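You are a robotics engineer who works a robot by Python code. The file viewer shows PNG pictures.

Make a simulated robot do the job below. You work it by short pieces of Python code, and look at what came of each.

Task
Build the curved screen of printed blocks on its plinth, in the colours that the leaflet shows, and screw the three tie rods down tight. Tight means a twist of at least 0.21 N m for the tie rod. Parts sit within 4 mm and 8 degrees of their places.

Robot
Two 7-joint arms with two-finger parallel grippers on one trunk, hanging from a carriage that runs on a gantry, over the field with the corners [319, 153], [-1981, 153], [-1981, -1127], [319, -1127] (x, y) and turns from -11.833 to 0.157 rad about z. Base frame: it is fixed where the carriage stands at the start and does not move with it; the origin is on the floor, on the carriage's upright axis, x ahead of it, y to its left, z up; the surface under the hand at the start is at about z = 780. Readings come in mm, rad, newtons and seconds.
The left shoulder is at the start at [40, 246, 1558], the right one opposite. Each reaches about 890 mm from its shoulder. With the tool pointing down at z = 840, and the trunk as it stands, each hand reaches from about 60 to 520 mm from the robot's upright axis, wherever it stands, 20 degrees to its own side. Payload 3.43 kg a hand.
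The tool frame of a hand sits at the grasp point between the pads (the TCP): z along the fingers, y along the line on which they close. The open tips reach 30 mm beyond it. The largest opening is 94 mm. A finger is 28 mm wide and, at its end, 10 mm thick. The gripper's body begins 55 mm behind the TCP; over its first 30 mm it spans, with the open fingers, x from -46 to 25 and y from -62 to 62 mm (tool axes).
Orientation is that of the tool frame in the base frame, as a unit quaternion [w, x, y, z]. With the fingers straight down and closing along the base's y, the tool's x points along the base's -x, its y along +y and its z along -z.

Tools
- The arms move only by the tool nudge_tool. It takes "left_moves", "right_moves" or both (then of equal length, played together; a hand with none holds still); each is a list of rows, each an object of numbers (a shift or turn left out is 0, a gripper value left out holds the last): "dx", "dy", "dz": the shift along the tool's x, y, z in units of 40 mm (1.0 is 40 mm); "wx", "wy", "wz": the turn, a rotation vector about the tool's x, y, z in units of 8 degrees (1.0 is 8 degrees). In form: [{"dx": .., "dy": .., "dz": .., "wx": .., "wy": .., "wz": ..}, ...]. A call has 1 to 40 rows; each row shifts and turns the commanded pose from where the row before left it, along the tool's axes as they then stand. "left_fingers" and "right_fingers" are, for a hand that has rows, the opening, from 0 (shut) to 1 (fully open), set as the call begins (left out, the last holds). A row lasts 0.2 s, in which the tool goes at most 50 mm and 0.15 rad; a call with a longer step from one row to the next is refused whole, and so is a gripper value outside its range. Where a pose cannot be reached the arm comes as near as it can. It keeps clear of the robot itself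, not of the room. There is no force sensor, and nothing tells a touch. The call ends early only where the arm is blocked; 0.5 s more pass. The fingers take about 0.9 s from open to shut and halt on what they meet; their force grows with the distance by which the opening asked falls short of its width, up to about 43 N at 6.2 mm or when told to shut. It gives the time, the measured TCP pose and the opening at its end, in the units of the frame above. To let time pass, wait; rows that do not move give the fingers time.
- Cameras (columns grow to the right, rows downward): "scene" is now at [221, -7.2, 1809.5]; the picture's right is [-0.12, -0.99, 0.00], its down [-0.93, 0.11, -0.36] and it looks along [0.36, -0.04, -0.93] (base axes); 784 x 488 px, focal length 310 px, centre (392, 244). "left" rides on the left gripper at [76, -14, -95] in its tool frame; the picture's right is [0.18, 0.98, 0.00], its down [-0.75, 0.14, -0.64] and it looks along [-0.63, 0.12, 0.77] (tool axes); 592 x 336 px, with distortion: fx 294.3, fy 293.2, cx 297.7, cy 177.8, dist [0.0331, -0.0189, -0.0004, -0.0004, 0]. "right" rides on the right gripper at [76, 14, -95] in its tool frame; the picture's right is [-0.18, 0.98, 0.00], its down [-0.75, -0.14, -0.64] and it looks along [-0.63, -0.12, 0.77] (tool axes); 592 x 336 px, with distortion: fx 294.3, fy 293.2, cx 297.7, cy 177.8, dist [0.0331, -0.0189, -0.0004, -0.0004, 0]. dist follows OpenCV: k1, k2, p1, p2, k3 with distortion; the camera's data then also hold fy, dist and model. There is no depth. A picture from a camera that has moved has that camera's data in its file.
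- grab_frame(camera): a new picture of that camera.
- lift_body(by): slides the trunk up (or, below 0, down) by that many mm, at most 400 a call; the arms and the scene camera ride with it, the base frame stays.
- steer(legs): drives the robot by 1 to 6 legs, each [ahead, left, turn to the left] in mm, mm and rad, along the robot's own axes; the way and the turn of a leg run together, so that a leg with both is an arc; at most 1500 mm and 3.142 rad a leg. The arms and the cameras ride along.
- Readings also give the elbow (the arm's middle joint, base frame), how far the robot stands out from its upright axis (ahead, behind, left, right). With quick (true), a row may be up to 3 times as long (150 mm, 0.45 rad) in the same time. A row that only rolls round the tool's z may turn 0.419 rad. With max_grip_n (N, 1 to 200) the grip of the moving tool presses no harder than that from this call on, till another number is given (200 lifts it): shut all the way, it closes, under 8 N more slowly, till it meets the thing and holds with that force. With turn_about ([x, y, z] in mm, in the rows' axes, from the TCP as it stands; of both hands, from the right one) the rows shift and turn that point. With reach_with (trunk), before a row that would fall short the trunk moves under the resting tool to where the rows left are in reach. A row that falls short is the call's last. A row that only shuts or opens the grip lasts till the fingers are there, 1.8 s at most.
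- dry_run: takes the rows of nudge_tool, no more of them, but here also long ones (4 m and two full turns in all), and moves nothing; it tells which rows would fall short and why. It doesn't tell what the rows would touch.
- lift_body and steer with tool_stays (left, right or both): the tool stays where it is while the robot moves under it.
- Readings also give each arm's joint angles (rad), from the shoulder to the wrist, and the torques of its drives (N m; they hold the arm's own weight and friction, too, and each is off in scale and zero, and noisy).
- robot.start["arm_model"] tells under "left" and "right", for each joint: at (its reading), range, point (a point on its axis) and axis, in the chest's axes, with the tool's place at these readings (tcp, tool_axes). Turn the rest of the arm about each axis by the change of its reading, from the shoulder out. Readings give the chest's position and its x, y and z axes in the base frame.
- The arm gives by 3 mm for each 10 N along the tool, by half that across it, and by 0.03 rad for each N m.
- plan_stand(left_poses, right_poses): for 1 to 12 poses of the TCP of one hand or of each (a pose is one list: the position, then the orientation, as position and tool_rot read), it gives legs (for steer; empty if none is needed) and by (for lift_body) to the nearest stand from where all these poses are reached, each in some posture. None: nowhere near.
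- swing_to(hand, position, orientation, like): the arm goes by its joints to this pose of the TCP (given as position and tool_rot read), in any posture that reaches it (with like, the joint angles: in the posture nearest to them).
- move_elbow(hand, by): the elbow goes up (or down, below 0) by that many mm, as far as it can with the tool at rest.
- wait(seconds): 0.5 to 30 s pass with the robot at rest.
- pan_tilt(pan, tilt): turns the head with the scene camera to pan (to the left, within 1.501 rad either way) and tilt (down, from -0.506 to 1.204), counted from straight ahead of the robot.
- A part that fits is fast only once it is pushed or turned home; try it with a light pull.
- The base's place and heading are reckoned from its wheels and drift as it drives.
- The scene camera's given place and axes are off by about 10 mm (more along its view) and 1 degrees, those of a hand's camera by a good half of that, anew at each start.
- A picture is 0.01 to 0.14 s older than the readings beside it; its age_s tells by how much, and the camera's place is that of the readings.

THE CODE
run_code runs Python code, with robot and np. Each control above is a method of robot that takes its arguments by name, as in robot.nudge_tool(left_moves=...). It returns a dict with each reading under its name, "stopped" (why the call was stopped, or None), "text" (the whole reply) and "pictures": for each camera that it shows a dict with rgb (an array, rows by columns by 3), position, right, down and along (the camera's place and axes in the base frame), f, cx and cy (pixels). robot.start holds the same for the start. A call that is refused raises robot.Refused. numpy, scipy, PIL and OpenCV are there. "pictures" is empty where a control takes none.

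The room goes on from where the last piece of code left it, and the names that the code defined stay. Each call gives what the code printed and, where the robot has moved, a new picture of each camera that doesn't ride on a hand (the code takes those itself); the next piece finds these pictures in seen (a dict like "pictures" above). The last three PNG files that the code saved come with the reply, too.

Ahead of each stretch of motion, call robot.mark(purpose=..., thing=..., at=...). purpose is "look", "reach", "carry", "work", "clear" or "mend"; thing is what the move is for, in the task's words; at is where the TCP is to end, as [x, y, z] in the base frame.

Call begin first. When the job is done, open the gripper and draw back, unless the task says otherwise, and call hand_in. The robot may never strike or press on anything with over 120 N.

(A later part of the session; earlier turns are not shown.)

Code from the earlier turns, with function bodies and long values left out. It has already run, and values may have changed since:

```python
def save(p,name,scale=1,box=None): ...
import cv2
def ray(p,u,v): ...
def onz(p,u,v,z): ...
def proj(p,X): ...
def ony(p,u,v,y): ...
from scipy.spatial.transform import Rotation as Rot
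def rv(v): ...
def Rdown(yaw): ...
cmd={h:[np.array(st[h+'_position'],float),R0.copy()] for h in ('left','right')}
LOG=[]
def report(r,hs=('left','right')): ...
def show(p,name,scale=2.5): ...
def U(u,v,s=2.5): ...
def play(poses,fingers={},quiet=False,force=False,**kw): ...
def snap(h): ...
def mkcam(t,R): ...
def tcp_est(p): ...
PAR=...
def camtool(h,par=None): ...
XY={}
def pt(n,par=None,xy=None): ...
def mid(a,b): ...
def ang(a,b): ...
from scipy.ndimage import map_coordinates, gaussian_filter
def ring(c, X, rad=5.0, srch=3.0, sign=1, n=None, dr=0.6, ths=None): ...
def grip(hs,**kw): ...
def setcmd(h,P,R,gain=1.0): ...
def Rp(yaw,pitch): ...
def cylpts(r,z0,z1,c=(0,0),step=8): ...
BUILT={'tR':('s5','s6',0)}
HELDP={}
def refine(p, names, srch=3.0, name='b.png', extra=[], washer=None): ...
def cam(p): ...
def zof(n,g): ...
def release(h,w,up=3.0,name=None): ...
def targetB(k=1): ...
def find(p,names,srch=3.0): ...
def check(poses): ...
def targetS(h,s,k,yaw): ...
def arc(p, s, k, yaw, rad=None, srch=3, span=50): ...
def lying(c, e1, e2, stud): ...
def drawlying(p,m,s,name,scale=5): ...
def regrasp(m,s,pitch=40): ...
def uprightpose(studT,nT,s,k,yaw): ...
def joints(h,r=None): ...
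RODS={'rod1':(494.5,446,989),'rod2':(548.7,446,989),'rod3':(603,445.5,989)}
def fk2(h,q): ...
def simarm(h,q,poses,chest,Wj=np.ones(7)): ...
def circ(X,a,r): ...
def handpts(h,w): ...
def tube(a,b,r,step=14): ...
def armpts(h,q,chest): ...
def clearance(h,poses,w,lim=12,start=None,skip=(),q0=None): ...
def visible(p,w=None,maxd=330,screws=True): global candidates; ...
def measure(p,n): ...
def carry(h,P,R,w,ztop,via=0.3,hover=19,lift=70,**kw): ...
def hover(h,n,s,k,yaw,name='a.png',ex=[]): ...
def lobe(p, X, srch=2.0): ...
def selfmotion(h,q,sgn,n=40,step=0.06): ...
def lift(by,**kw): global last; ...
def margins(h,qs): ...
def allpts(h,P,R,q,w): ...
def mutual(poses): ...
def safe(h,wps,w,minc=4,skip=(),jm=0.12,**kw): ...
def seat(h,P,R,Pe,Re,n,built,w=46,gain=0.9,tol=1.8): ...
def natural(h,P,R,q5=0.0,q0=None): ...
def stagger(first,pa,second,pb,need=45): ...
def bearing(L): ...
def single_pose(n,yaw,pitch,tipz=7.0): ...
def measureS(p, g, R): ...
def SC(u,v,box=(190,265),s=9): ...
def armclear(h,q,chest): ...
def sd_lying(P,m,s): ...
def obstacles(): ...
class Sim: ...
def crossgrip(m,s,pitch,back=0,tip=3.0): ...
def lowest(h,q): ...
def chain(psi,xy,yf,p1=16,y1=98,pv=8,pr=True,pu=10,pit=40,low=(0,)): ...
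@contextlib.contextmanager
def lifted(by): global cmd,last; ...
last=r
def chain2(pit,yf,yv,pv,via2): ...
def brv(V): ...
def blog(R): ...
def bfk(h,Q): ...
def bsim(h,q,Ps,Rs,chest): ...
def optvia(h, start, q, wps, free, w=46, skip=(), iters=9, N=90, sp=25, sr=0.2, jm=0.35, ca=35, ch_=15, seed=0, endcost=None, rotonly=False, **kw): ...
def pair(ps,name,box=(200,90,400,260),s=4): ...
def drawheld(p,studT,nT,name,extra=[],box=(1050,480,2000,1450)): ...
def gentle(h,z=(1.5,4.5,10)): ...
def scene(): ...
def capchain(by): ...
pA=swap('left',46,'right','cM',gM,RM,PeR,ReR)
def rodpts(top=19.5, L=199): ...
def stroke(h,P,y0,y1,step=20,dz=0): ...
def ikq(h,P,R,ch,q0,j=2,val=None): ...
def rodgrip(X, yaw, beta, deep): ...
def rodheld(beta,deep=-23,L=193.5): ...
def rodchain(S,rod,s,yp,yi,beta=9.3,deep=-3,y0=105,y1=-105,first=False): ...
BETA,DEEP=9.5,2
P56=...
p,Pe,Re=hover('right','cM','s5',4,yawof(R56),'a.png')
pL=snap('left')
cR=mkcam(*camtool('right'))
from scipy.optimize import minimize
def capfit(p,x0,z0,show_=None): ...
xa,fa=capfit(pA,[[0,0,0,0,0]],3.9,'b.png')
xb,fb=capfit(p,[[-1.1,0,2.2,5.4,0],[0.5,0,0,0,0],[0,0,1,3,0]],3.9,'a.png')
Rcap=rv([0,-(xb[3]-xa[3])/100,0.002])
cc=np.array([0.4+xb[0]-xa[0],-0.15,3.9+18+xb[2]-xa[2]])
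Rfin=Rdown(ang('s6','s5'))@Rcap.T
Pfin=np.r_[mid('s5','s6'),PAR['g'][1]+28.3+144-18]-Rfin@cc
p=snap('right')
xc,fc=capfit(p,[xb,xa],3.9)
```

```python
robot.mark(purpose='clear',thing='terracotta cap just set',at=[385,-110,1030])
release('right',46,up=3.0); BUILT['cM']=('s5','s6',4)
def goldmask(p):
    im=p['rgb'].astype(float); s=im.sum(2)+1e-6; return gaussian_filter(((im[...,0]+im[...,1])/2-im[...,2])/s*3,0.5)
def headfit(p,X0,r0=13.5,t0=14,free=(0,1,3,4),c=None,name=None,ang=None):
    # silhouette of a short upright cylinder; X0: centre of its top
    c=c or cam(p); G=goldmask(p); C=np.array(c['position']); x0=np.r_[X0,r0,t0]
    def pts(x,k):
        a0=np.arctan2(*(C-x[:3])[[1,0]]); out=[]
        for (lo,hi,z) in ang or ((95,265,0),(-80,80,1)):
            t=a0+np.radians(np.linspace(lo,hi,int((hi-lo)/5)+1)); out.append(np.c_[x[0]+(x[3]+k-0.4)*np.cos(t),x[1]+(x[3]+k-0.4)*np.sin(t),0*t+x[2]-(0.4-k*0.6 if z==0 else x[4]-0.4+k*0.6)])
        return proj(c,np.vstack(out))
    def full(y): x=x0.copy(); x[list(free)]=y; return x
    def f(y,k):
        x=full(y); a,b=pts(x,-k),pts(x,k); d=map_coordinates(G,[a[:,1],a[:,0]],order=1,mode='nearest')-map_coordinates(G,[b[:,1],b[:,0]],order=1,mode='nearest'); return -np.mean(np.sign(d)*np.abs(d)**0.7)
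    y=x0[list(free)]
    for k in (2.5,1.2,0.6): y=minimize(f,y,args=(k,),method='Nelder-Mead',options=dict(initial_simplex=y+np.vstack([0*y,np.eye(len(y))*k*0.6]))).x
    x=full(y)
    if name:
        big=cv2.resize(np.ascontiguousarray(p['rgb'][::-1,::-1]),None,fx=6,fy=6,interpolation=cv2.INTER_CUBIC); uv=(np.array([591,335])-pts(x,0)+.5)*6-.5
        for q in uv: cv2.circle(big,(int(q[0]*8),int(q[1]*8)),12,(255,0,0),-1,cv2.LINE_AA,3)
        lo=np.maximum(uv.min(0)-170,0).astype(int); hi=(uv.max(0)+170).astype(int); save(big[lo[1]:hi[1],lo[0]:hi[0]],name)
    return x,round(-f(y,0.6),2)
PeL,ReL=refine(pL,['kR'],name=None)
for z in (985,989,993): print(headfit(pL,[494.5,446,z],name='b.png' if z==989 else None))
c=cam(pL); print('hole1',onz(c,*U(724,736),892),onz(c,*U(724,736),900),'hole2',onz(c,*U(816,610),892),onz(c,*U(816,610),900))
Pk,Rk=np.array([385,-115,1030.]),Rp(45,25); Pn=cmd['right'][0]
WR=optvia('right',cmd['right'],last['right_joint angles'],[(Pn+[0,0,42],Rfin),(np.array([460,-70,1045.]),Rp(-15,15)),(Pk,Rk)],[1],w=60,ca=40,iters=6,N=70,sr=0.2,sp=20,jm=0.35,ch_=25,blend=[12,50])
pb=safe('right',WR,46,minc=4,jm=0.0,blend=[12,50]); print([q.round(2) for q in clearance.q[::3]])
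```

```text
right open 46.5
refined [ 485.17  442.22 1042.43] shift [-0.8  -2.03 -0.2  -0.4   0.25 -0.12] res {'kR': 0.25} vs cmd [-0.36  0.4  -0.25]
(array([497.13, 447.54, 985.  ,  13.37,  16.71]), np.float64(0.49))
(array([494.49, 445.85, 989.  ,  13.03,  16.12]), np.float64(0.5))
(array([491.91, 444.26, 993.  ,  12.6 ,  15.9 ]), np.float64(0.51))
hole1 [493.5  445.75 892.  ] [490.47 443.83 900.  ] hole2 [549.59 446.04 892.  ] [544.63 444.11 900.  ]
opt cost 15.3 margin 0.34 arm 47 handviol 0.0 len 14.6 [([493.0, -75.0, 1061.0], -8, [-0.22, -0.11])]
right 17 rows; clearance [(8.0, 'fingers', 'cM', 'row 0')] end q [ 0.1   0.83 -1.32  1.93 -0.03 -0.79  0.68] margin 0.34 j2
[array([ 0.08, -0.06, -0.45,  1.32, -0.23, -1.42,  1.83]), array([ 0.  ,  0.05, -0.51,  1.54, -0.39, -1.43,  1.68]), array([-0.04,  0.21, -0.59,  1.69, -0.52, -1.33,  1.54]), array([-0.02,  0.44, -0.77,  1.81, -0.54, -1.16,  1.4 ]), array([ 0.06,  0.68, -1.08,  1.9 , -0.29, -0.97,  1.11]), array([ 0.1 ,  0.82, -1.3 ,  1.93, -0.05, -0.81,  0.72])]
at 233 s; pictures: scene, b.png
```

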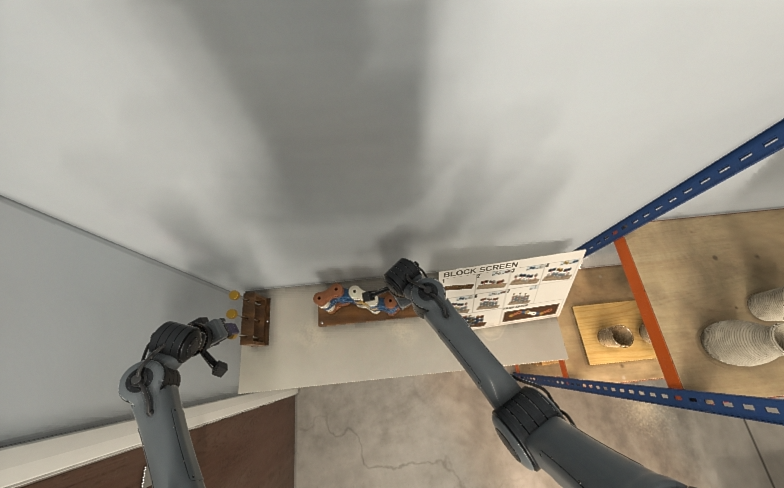

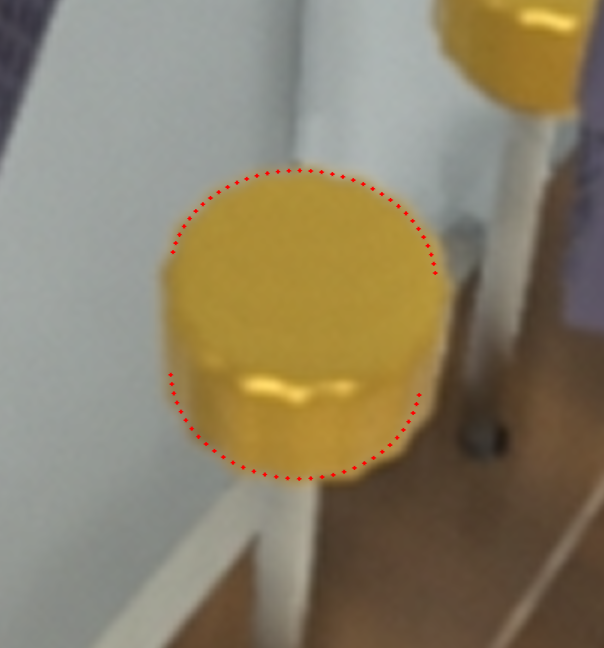

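```python
setcmd('left',PeL,ReL,0.8)
HC1=np.array([494.5,445.9,981.]); g1,R1=rodgrip(HC1,25,BETA,DEEP)
pa=safe('left',[(g1-25*R1[:,2],R1),(g1,R1)],46,minc=5,skip=('rod1',),vmax=22)
print(mutual({'left':pa,'right':pb}))
robot.mark(purpose='reach',thing='first tie rod',at=g1.tolist())
r=play({'left':pa,'right':pb},{'right':80})
pL1=snap('left'); show(pL1,'a.png',2); pR=snap('right'); show(pR,'c.png',2.5)
for z in (987,989,991): print(headfit(pL1,[494.5,446,z],t0=16,name='b.png' if z==989 else None,ang=((115,245,0),(-65,65,1))))
print(tcp_est(pL1)[0]-g1, lowest('left',last['left_joint angles']))
```

```text
left 4 rows; clearance [] end q [-0.22  0.26  0.33  1.41 -0.58 -1.04  0.72] margin 0.58 j2
(np.float64(320.0), 1)
left pos [495.  447.3 977.6] d [ 0.2   1.26 -1.43] drot(deg) [ 0.37 -0.05  0.06] yaw 25.0 w 45.8 elb [152.4, 344.3, 1299.9] q [-0.216, 0.262, 0.326, 1.414, -0.572, -1.04, 0.714]
right pos [ 385.8 -114.3 1029.6] d [ 0.8  0.7 -0.4] drot(deg) [ 0.18 -0.29 -0.19] yaw 44.8 w 80.4 elb [228.3, -475.0, 1374.9] q [0.101, 0.827, -1.335, 1.932, 0.0, -0.782, 0.677]
 t 237.2 chest [153.5, 1.0, 1624.6] stopped None
(array([498.28, 448.7 , 987.  ,  13.25,  17.48]), np.float64(0.69))
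(array([496.04, 447.24, 989.  ,  12.88,  17.08]), np.float64(0.69))
(array([493.79, 445.75, 991.  ,  12.52,  16.64]), np.float64(0.7))
[-0.46  0.92 -0.46] (array([-0.1 , -0.08,  0.61,  1.45, -0.06, -1.16, -0.13]), np.float64(-16.54748004053249))
at 237 s; pictures: scene, a.png, c.png, b.png
```

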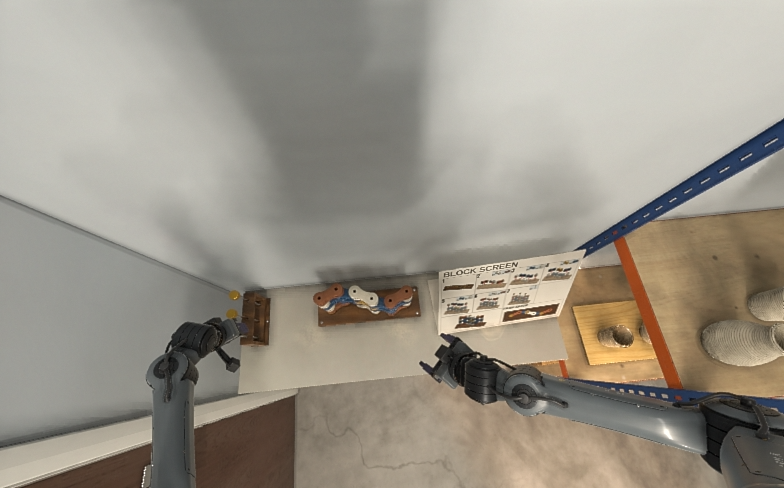

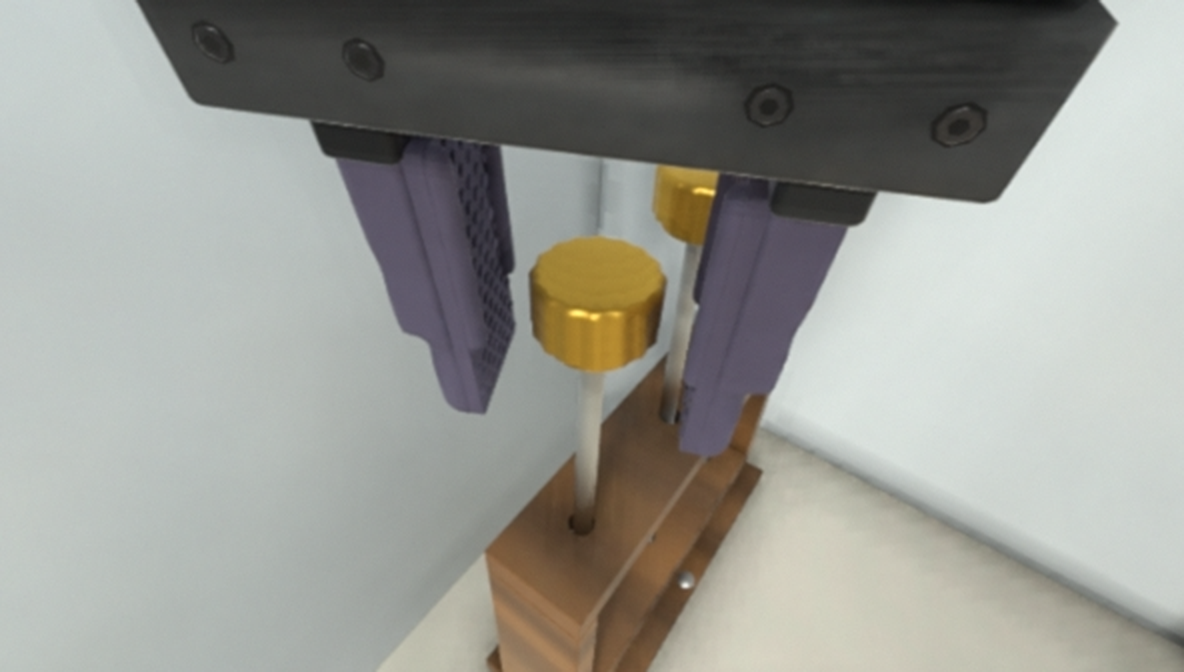

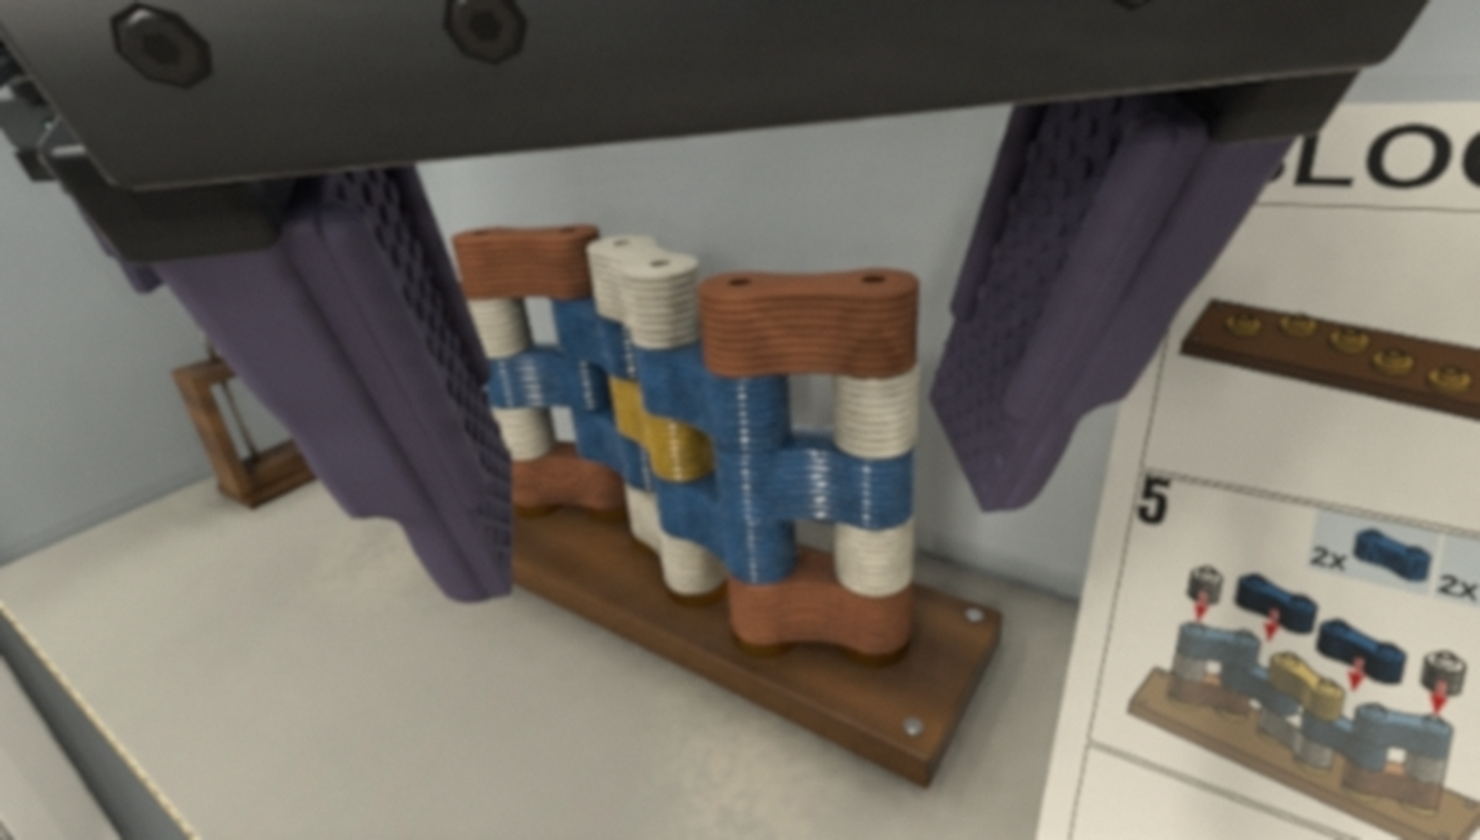

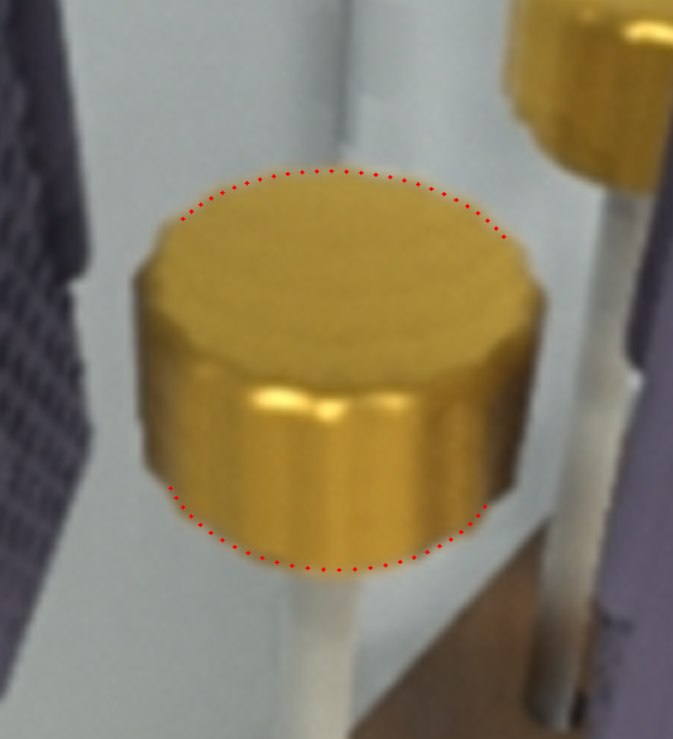

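```python
RL=193.   # head centre to tip, first guess
def rodheld(beta,deep,L=RL):
    n=Rp(0,beta).T@np.array([0,0,-1.]); e1=np.cross([0,1.,0],n); e2=np.cross(n,e1); Hc=np.array([0,0,-deep])
    return Hc+np.vstack([cylpts(13.5,-8,8,step=6),cylpts(3,8,L,step=8)])@np.array([e1,e2,n])
HELDP['left']=rodheld(BETA,4.3)
q_now=np.array(last['left_joint angles']); ql,dz=lowest('left',q_now); chn=np.array(last['chest position'])
for nm,q in (('as is',q_now),('elbow in',simarm('left',0.6*ql+0.4*q_now,[(g1,R1)],chn)[0])):
  for yi in (-5,15,30):
    S=Sim('left'); S.q=q; T_,RT=rodgrip(np.r_[XY['s1'],988+7+RL],yi,BETA,4.3); print(nm,yi,q.round(2))
    S.go('out',[(g1+[0,0,125],R1)],27,skip=('rod1','rack'))
    S.go('carry',[(np.array([505,370,1150.]),Rp(22,BETA+3)),(T_+[-45,35,2],Rp(yi+3,BETA+3)),(T_,RT)],27,skip=('rod1','rack'))
```

```text
as is -5 [-0.22  0.26  0.33  1.41 -0.57 -1.04  0.71]
out        4 [-0.06 -0.05  0.8   1.77 -1.13 -1.49  0.77] m 0.33 j5 []
carry      8 [ 0.03 -0.36  0.36  1.92 -1.25 -1.85  0.73] m 0.01 j2 [(6.6, 'held', 'cL', 'row 7')]
as is 15 [-0.22  0.26  0.33  1.41 -0.57 -1.04  0.71]
out        4 [-0.06 -0.05  0.8   1.77 -1.13 -1.49  0.77] m 0.33 j5 []
carry      8 [ 0.   -0.27  0.25  1.92 -1.16 -1.85  1.11] m 0.13 j2 [(6.6, 'held', 'cL', 'row 7')]
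as is 30 [-0.22  0.26  0.33  1.41 -0.57 -1.04  0.71]
out        4 [-0.06 -0.05  0.8   1.77 -1.13 -1.49  0.77] m 0.33 j5 []
carry      8 [-0.01 -0.21  0.16  1.92 -1.06 -1.87  1.36] m 0.14 j6 [(6.6, 'held', 'cL', 'row 7')]
elbow in -5 [-0.16  0.04  0.52  1.44 -0.29 -1.14  0.21]
out        4 [-0.12 -0.13  0.71  1.85 -0.46 -1.51  0.18] m 0.27 j2 []
carry      8 [-0.09 -0.13  0.06  1.99 -0.55 -1.75  0.36] m 0.24 j2 [(6.6, 'held', 'cL', 'row 7')]
elbow in 15 [-0.16  0.04  0.52  1.44 -0.29 -1.14  0.21]
out        4 [-0.12 -0.13  0.71  1.85 -0.46 -1.51  0.18] m 0.27 j2 []
carry      8 [-0.09 -0.02 -0.06  1.99 -0.41 -1.76  0.71] m 0.24 j2 [(6.6, 'held', 'cL', 'row 7')]
elbow in 30 [-0.16  0.04  0.52  1.44 -0.29 -1.14  0.21]
out        4 [-0.12 -0.13  0.71  1.85 -0.46 -1.51  0.18] m 0.27 j2 []
carry      8 [-0.07  0.05 -0.14  1.98 -0.3  -1.78  0.97] m 0.22 j6 [(6.6, 'held', 'cL', 'row 7')]
at 237 s; pictures: none, as the robot has not moved
```

```python
robot.mark(purpose='reach',thing='first tie rod',at=g1.tolist())
r=robot.move_elbow(hand='left',by=-18.0); last=r; LOG.append((r,{h:(cmd[h][0].copy(),cmd[h][1].copy()) for h in cmd})); report(r,['left']); print(r['text'].splitlines()[-1])
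pL2=snap('left'); cT=mkcam(*camtool('left'))
def headtool(p,ztop,name=None,X=None,ang=((115,245,0),(-65,65,1)),r0=12.9,t0=16.7):
    x,sc=headfit(p,np.r_[X,ztop],r0=r0,t0=t0,free=(0,1),name=name,ang=ang); P,R=p['ref'] if 'ref' in p else tcp_est(p); return x,R.T@(x[:3]-[0,0,8.3]-P),sc
print(headtool(pL2,990.6,'b.png',[494.3,446]))
S=Sim('left'); T_,RT=rodgrip(np.r_[XY['s1'],988+7+RL],5,BETA,4.3)
S.go('out',[(g1+[0,0,125],R1)],27,skip=('rod1','rack'))
S.go('carry',[(np.array([505,370,1150.]),Rp(22,BETA+3)),(T_+[-45,35,2],Rp(8,BETA+3)),(T_,RT)],27,skip=('rod1','rack'))
```

```text
left pos [494.3 447.5 978. ] d [-0.5   1.46 -1.03] drot(deg) [0.12 0.01 0.04] yaw 25.0 w 45.8 elb [163.1, 289.5, 1289.0] q [-0.173, 0.079, 0.489, 1.433, -0.358, -1.122, 0.311]
 t 238.3 chest [153.5, 1.0, 1624.7] stopped None
head pan, tilt: [-0.117, 1.201]
(array([493.56, 446.7 , 990.6 ,  12.9 ,  16.7 ]), array([ 0.09, -0.31, -4.15]), np.float64(0.69))
out        4 [-0.11 -0.12  0.74  1.84 -0.58 -1.51  0.28] m 0.28 j2 []
carry      8 [-0.08 -0.11  0.05  1.98 -0.61 -1.76  0.61] m 0.23 j2 [(6.6, 'held', 'cL', 'row 7')]
at 238 s; pictures: scene, b.png
```

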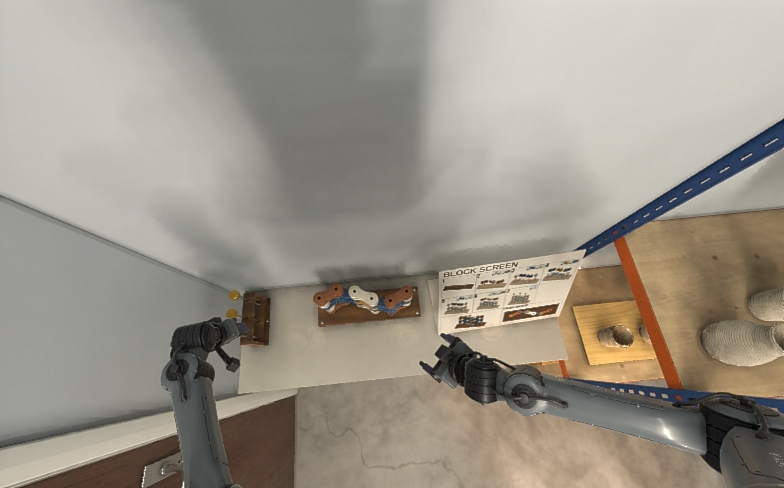

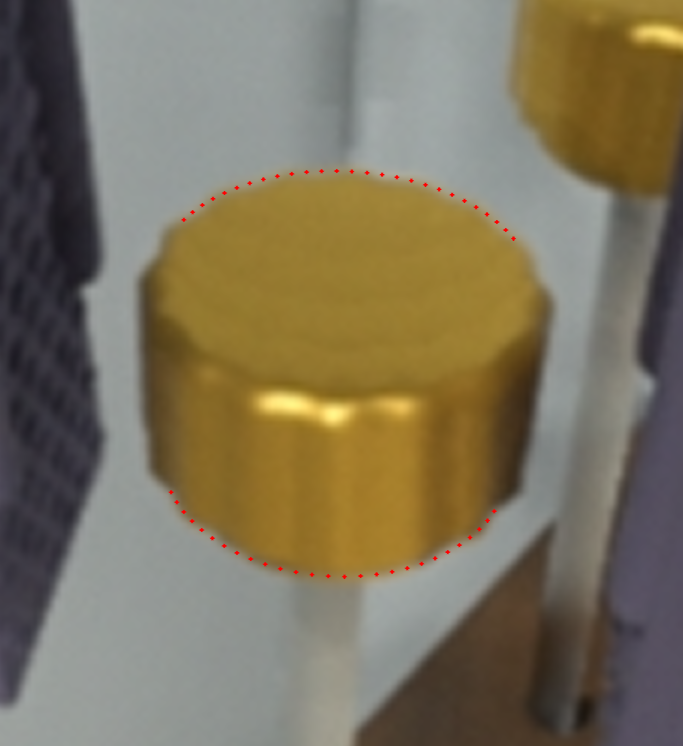

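```python
r=grip(['left'],quiet=True,max_grip_n=20); print(r['left_width'],r['clock'])
pA=snap('left'); Pg,Rg_=tcp_est(pA); print(Pg-g1)
robot.mark(purpose='carry',thing='first tie rod to hole s1',at=T_.round(0).tolist())
r=play({'left':gentle('left',(1,3,6,9))},force=True,quiet=True); assert r['left_width']>20,'lost'
P0=cmd['left'][0]
pa=safe('left',[(g1+[0,0,126],R1)],27,minc=3,jm=0.22,skip=('rod1','rack'),vmax=25)
r=play({'left':pa}); pB=snap('left'); pair([pA,pB],'a.png',box=(220,90,380,336),s=4)
sc12=scene(); save(sc12['rgb'],'b.png',8,(170,270,300,380))
```

```text
26.7 240.1
[-0.47  0.89 -0.83]
left 7 rows; clearance [] end q [-0.11 -0.12  0.74  1.84 -0.59 -1.51  0.28] margin 0.28 j2
left pos [ 494.1  446.7 1104.7] d [-0.7   0.66 -0.33] drot(deg) [0.12 0.01 0.04] yaw 25.0 w 26.9 elb [181.0, 225.1, 1280.9] q [-0.106, -0.12, 0.74, 1.84, -0.574, -1.511, 0.26]
 t 243.3 chest [153.5, 0.9, 1624.8] stopped None
at 243 s; pictures: scene, a.png, b.png
```

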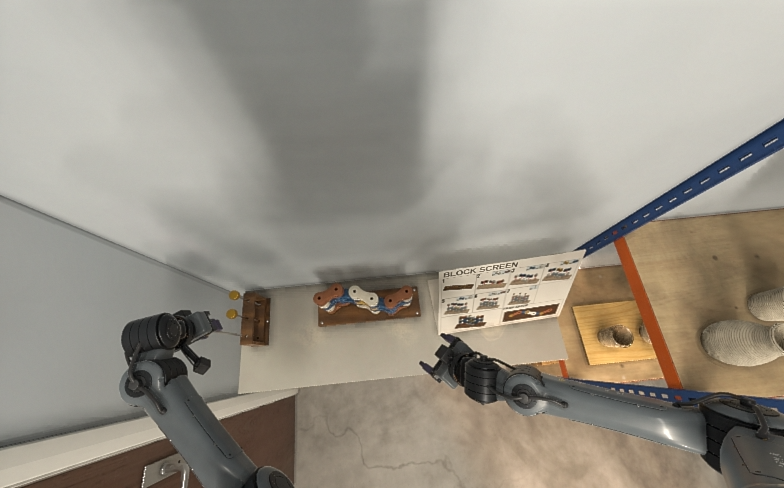

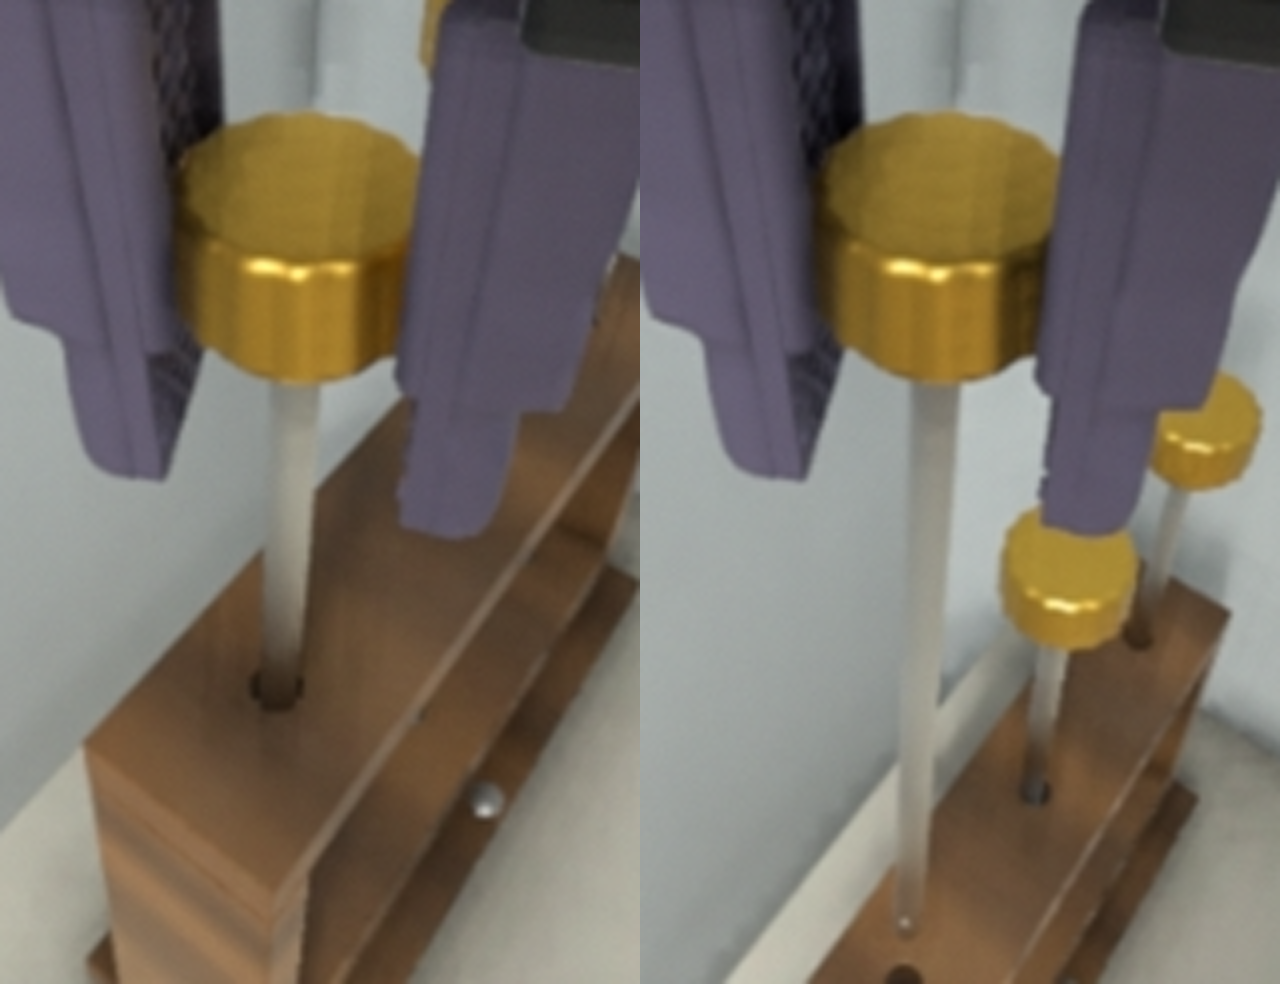

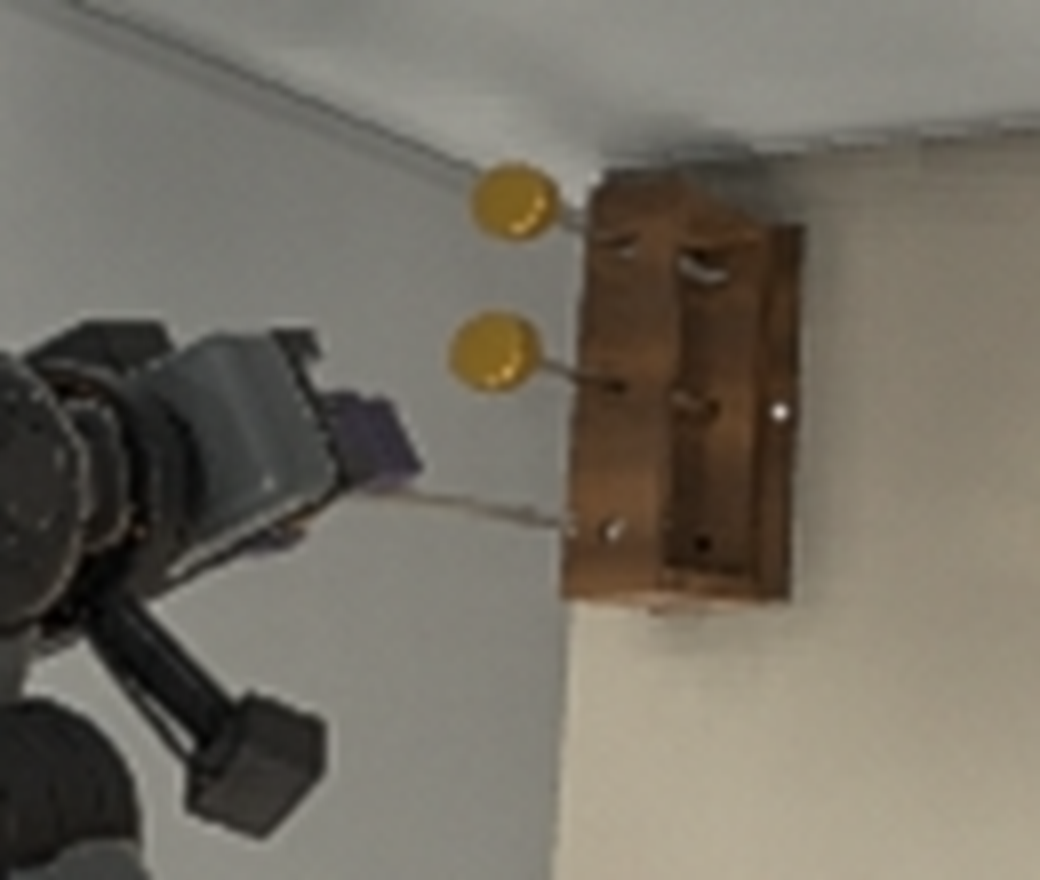

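```python
def UP(x,y,box,s): return (591-(box[0]+(x+.5)/s-.5),335-(box[1]+(y+.5)/s-.5))
save(np.ascontiguousarray(pB['rgb'][::-1,::-1]),'a.png',20,(266,300,306,336))
cB=cam(pB); Pb,Rb=tcp_est(pB); Hb=Pb+Rb@np.array([0.1,0,-4.3])
uv=UP(905-640,929,(220,90),4); d=ray(cB,*uv); C=np.array(cB['position'])
t=(Hb-C)[:2]@d[:2]/(d[:2]@d[:2]); X=C+t*d; print('head',Hb,'tip on plumb line',X,'L',Hb[2]-X[2])
cS=cam(sc12); uvS=SC(572,528,(170,270),8); print('scene tip',ony(cS,*uvS,446.5),'scene hole',ony(cS,*SC(611,530,(170,270),8),446),'rod2 head',ony(cS,*SC(490,350,(170,270),8),446))
print('hole in left view',onz(cB,*UP(903-640,982,(220,90),4),892))
print('rod2',headfit(pB,[548.7,446,990.6],r0=12.9,t0=16.7,free=(0,1),ang=((-100,100,1),)),'rod3',headfit(pB,[603,446,990.6],r0=12.9,t0=16.7,free=(0,1),ang=((-80,80,1),(95,180,0))))
```

```text
head [ 492.83  447.29 1109.41] tip on plumb line [492.64 447.56 927.3 ] L 182.10839850697403
scene tip [493.2  446.5  922.77] scene hole [494.59 446.   892.35] rod2 head [548.55 446.   993.77]
hole in left view [494.36 448.49 892.  ]
rod2 (array([549.97, 451.24, 990.6 ,  12.9 ,  16.7 ]), np.float64(0.36)) rod3 (array([603.24, 447.53, 990.6 ,  12.9 ,  16.7 ]), np.float64(0.4))
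at 243 s; pictures: a.png
```

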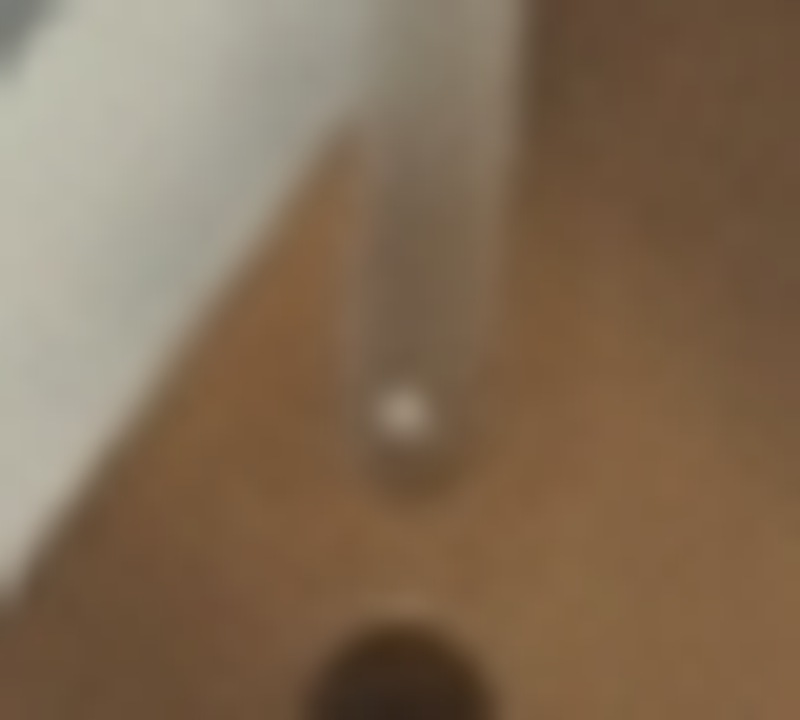

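```python
LB=182.5; RL=185.5
def tiptool(uv,HT):
    d=ray(cT,*uv); d=d/np.linalg.norm(d); C=np.array(cT['position']); b=(C-HT)@d; t=-b+np.sqrt(b*b-((C-HT)@(C-HT)-LB**2)); X=C+t*d; return X,(X-HT)/LB
HT=np.array([0.1,0,-4.3]); TT,nR=tiptool(UP(415,442,(266,300),20),HT); print(TT,nR,np.degrees(np.arctan2(nR[0],nR[2])))
def rodpose(xy,ztip,yaw):
    R=Rp(yaw,np.degrees(np.arctan2(nR[0],nR[2]))); R=Rot.align_vectors([[0,0,-1.]],[R@nR])[0].as_matrix()@R
    return np.r_[xy,ztip+3]-R@TT,R
HELDP['left']=rodheld(BETA,4.3,RL)
YI=5; T_,RT=rodpose(XY['s1'],988+8,YI); print(T_)
W=[(np.array([495,380,1135.]),Rp(22,BETA+2)),(T_+[-45,45,0],Rp(8,BETA+2)),(T_+[-8,8,4],RT),(T_,RT)]
W=optvia('left',cmd['left'],last['left_joint angles'],W,[0,1],w=27,ca=45,iters=7,N=70,sr=0.07,sp=12,jm=0.33,ch_=20,skip=('rod1',),blend=[40,30,6],vmax=36)
pa=safe('left',W,27,minc=5,jm=0.23,skip=('rod1',),blend=[40,30,6],vmax=36); print([q.round(2) for q in clearance.q[::2]]); print(clearance('left',pa,27,lim=30,skip=('rod1',)))
print(check({'left':pa}))
```

```text
[ 30.12  -0.32 175.71] [ 0.16 -0.    0.99] 9.46907376381846
[ 568.21  198.04 1177.28]
opt cost 9.3 margin 0.28 arm 51 handviol 0.0 len 6.1 [([504.0, 362.0, 1111.0], 17, [-0.3, -0.22]), ([541.0, 252.0, 1157.0], 5, [-0.24, -0.17])]
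left 10 rows; clearance [(7.4, 'held', 'cL', 'row 8')] end q [-0.1   0.   -0.09  1.99 -0.25 -1.72  0.42] margin 0.28 j6
[array([-0.19, -0.09,  0.62,  1.88, -0.54, -1.45,  0.33]), array([-0.4 ,  0.23,  0.14,  2.  , -0.26, -1.32,  0.58]), array([-0.33,  0.33, -0.08,  2.04, -0.19, -1.44,  0.63]), array([-0.21,  0.24, -0.16,  2.05, -0.24, -1.6 ,  0.58]), array([-0.12, -0.  , -0.07,  2.01, -0.25, -1.73,  0.4 ])]
[(7.4, 'held', 'cL', 'row 8'), (24.4, 'held', 'rack', 'row 0'), (29.1, 'held', 'rod2', 'row 1')]
True
at 243 s; pictures: scene
```

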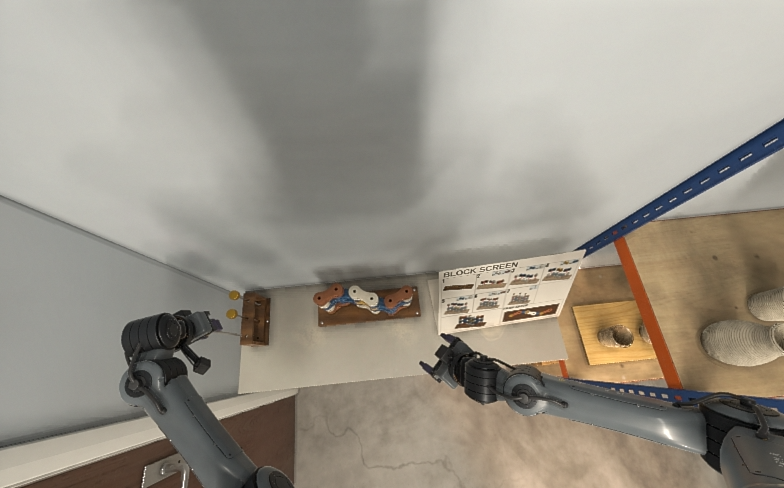

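```python
T_,RT=rodpose(XY['s1'],988+9,YI)
W2=[W[0],(W[1][0]+[-4,4,8],W[1][1]),(T_+[-9,12,6],RT),(T_,RT)]
pa=safe('left',W2,27,minc=7,jm=0.24,skip=('rod1',),blend=[40,30,6],vmax=32)
robot.mark(purpose='carry',thing='first tie rod to hole s1',at=T_.round(0).tolist())
r=play({'left':pa}); assert r['left_width']>20,'lost'
RODS.pop('rod1')
pL=snap('left'); pR=snap('right')
save(np.ascontiguousarray(pL['rgb'][::-1,::-1]),'a.png',10,(240,250,400,336)); save(np.ascontiguousarray(pR['rgb'][::-1,::-1]),'c.png',10,(160,55,280,125))
v=visible(pL); print(v); PeL,ReL=refine(pL,['s2_5'])
```

```text
left 11 rows; clearance [(8.6, 'held', 'cL', 'row 10')] end q [-0.1   0.   -0.09  1.99 -0.25 -1.73  0.42] margin 0.27 j6
left pos [ 564.9  198.2 1176.6] d [-3.31  0.16 -1.68] drot(deg) [ 0.29 -0.05 -0.02] yaw 4.9 w 26.9 elb [183.5, 251.4, 1282.6] q [-0.112, 0.014, -0.101, 1.993, -0.237, -1.723, 0.417]
 t 245.8 chest [153.4, 0.9, 1624.8] stopped None
['s2_5']
refined [ 564.22  197.85 1176.78] shift [-0.74 -0.63 -0.11 -0.12  0.16 -0.06] res {'s2_5': 0.1} vs cmd [-3.99 -0.19 -1.49]
at 246 s; pictures: scene, a.png, c.png, b.png
```

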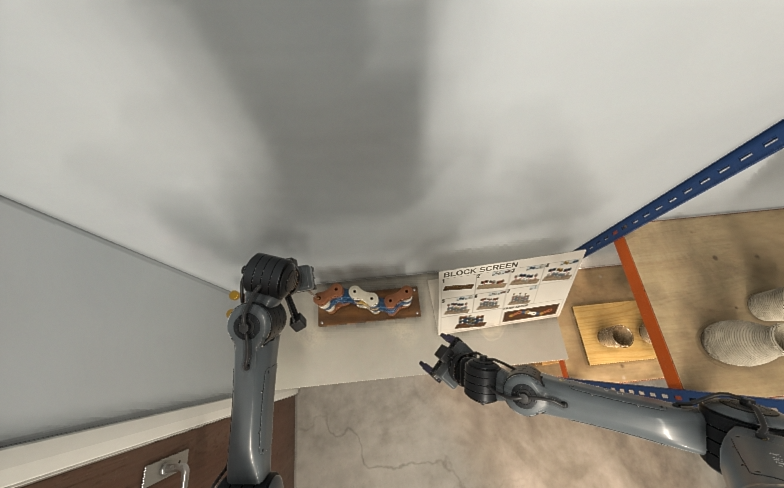

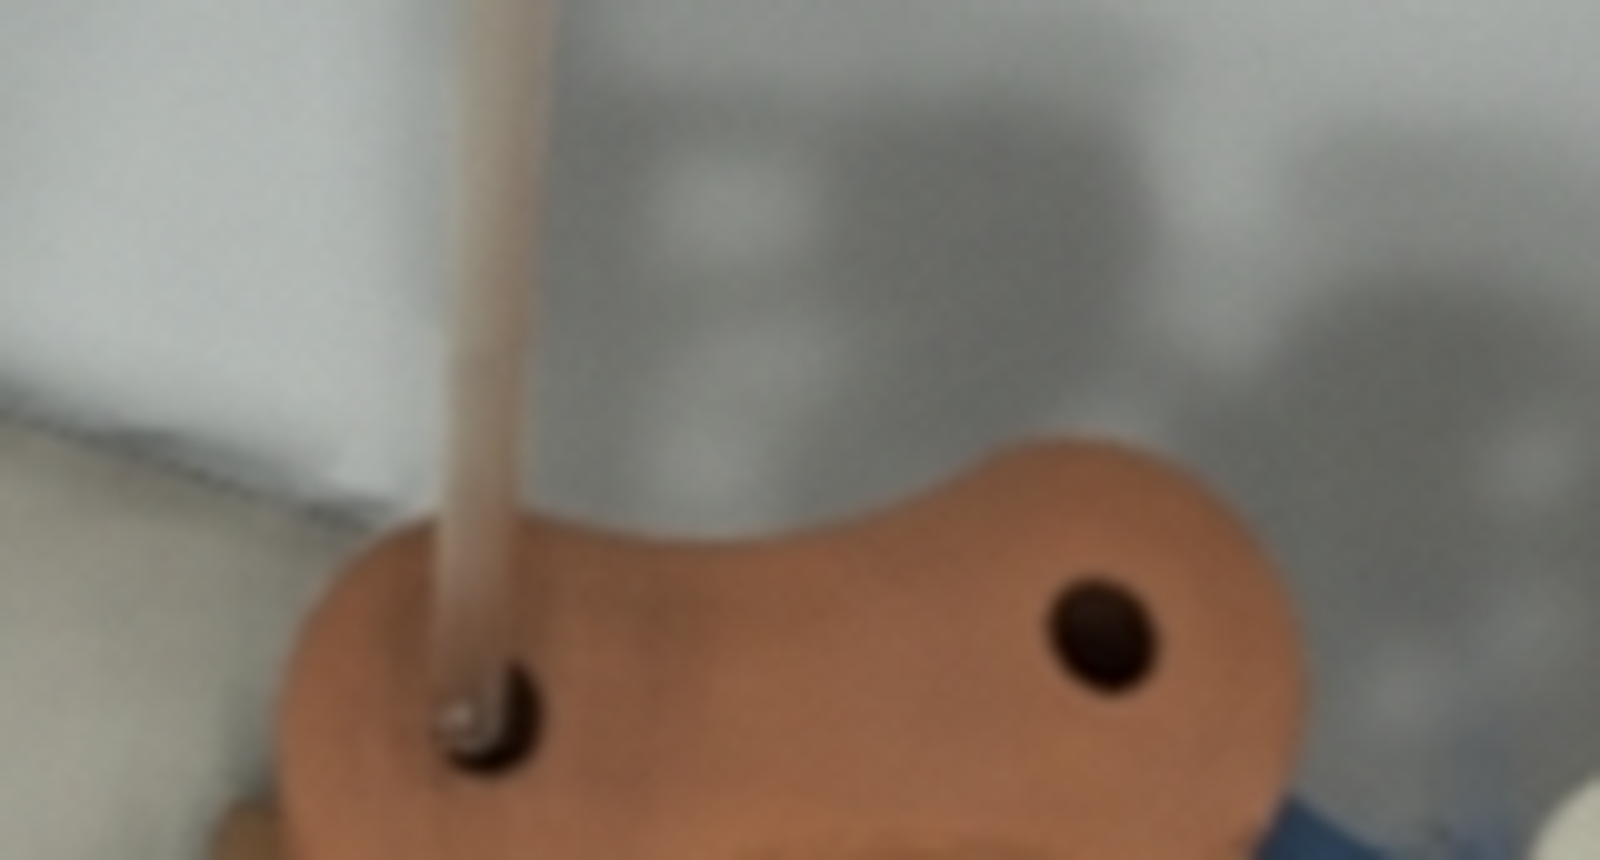

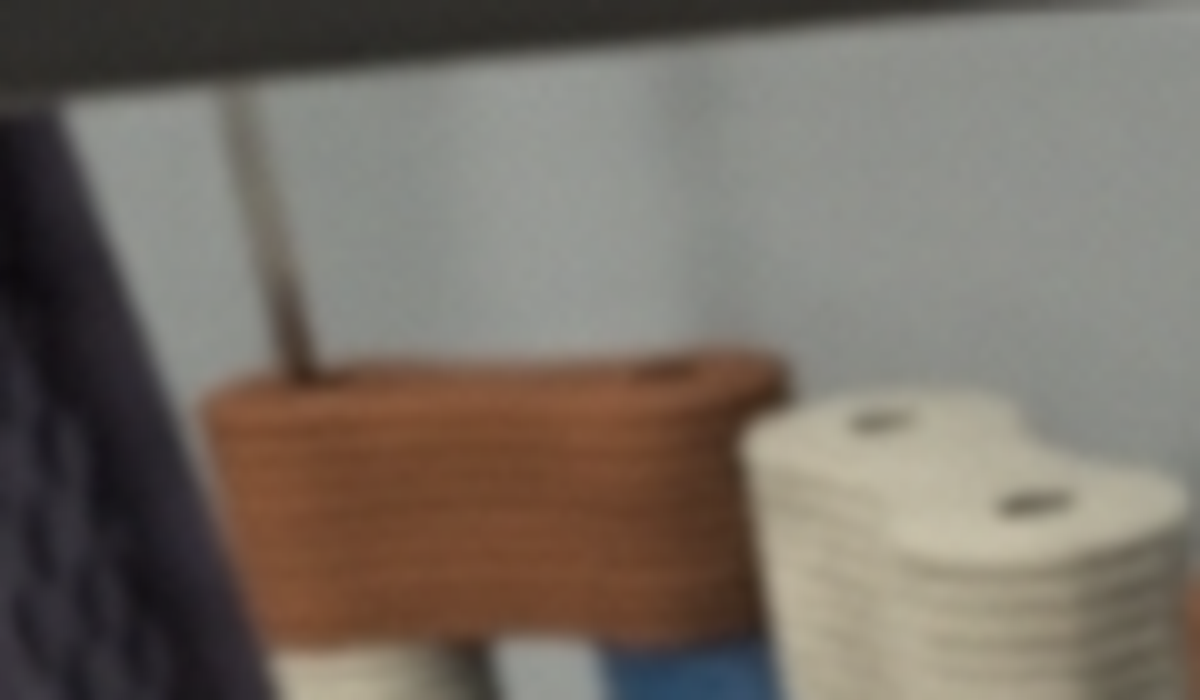

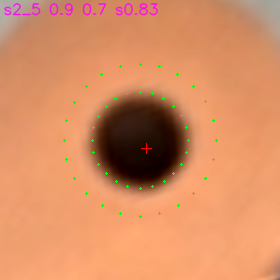

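```python
pair([pB,pL],'a.png',box=(250,105,345,200),s=7)
cL_=cam(pL); o,ts=find(pR,['s3_5','s4_5','s5_5','s6_5'],srch=3)
cR=cam(pR)
# right camera: fix its pose by the cap holes and plinth screws
PeR,ReR=refine(pR,['s4_5','s5_5','s6_5','kFR','kBR'],name='b.png'); cR=cam(pR)
print('s1 in right',(np.array([591,335])-proj(cR,pt('s1_5'))[0]-[160,55]+.5)*10,'s2',(np.array([591,335])-proj(cR,pt('s2_5'))[0]-[160,55]+.5)*10,'s3',(np.array([591,335])-proj(cR,pt('s3_5'))[0]-[160,55]+.5)*10)
uvL=UP(470,718,(240,250),10); d=ray(cL_,*uvL); C=np.array(cL_['position'])
for z in (1000,996,992,989):
    X=C+d*(z-C[2])/d[2]; print(z,X.round(1),'in right',((np.array([591,335])-proj(cR,X)[0]-[160,55]+.5)*10).round(0),'L',np.linalg.norm(X-(PeL+ReL@HT)).round(1))
print('hole by left',onz(cL_,*UP(487,716,(240,250),10),988.6), 'head',PeL+ReL@HT)
im=pR['rgb'][::-1,::-1][75:105,178:205].astype(float); im=np.clip((im-30)*2.2,0,255).astype(np.uint8); save(np.ascontiguousarray(im),'c.png',30)
```

```text
refined [ 385.18 -114.69 1029.58] shift [-0.33 -0.27  0.46  0.46  0.12  0.05] res {'s4_5': 0.3, 's5_5': 0.05, 's6_5': 0.25, 'kFR': 0.35, 'kBR': 0.85} vs cmd [ 0.18  0.31 -0.42]
s1 in right [310.48 380.94] s2 [660.1  369.76] s3 [880.54 417.18]
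1000 [ 563.3  198.5 1000. ] in right [266. 309.] L 181.0
996 [564.7 198.9 996. ] in right [279. 334.] L 185.0
992 [566.1 199.2 992. ] in right [292. 360.] L 189.0
989 [567.2 199.5 989. ] in right [302. 379.] L 192.1
hole by left [567.88 198.2  988.6 ] head [ 563.42  197.75 1181.01]
at 246 s; pictures: a.png, b.png, c.png
```

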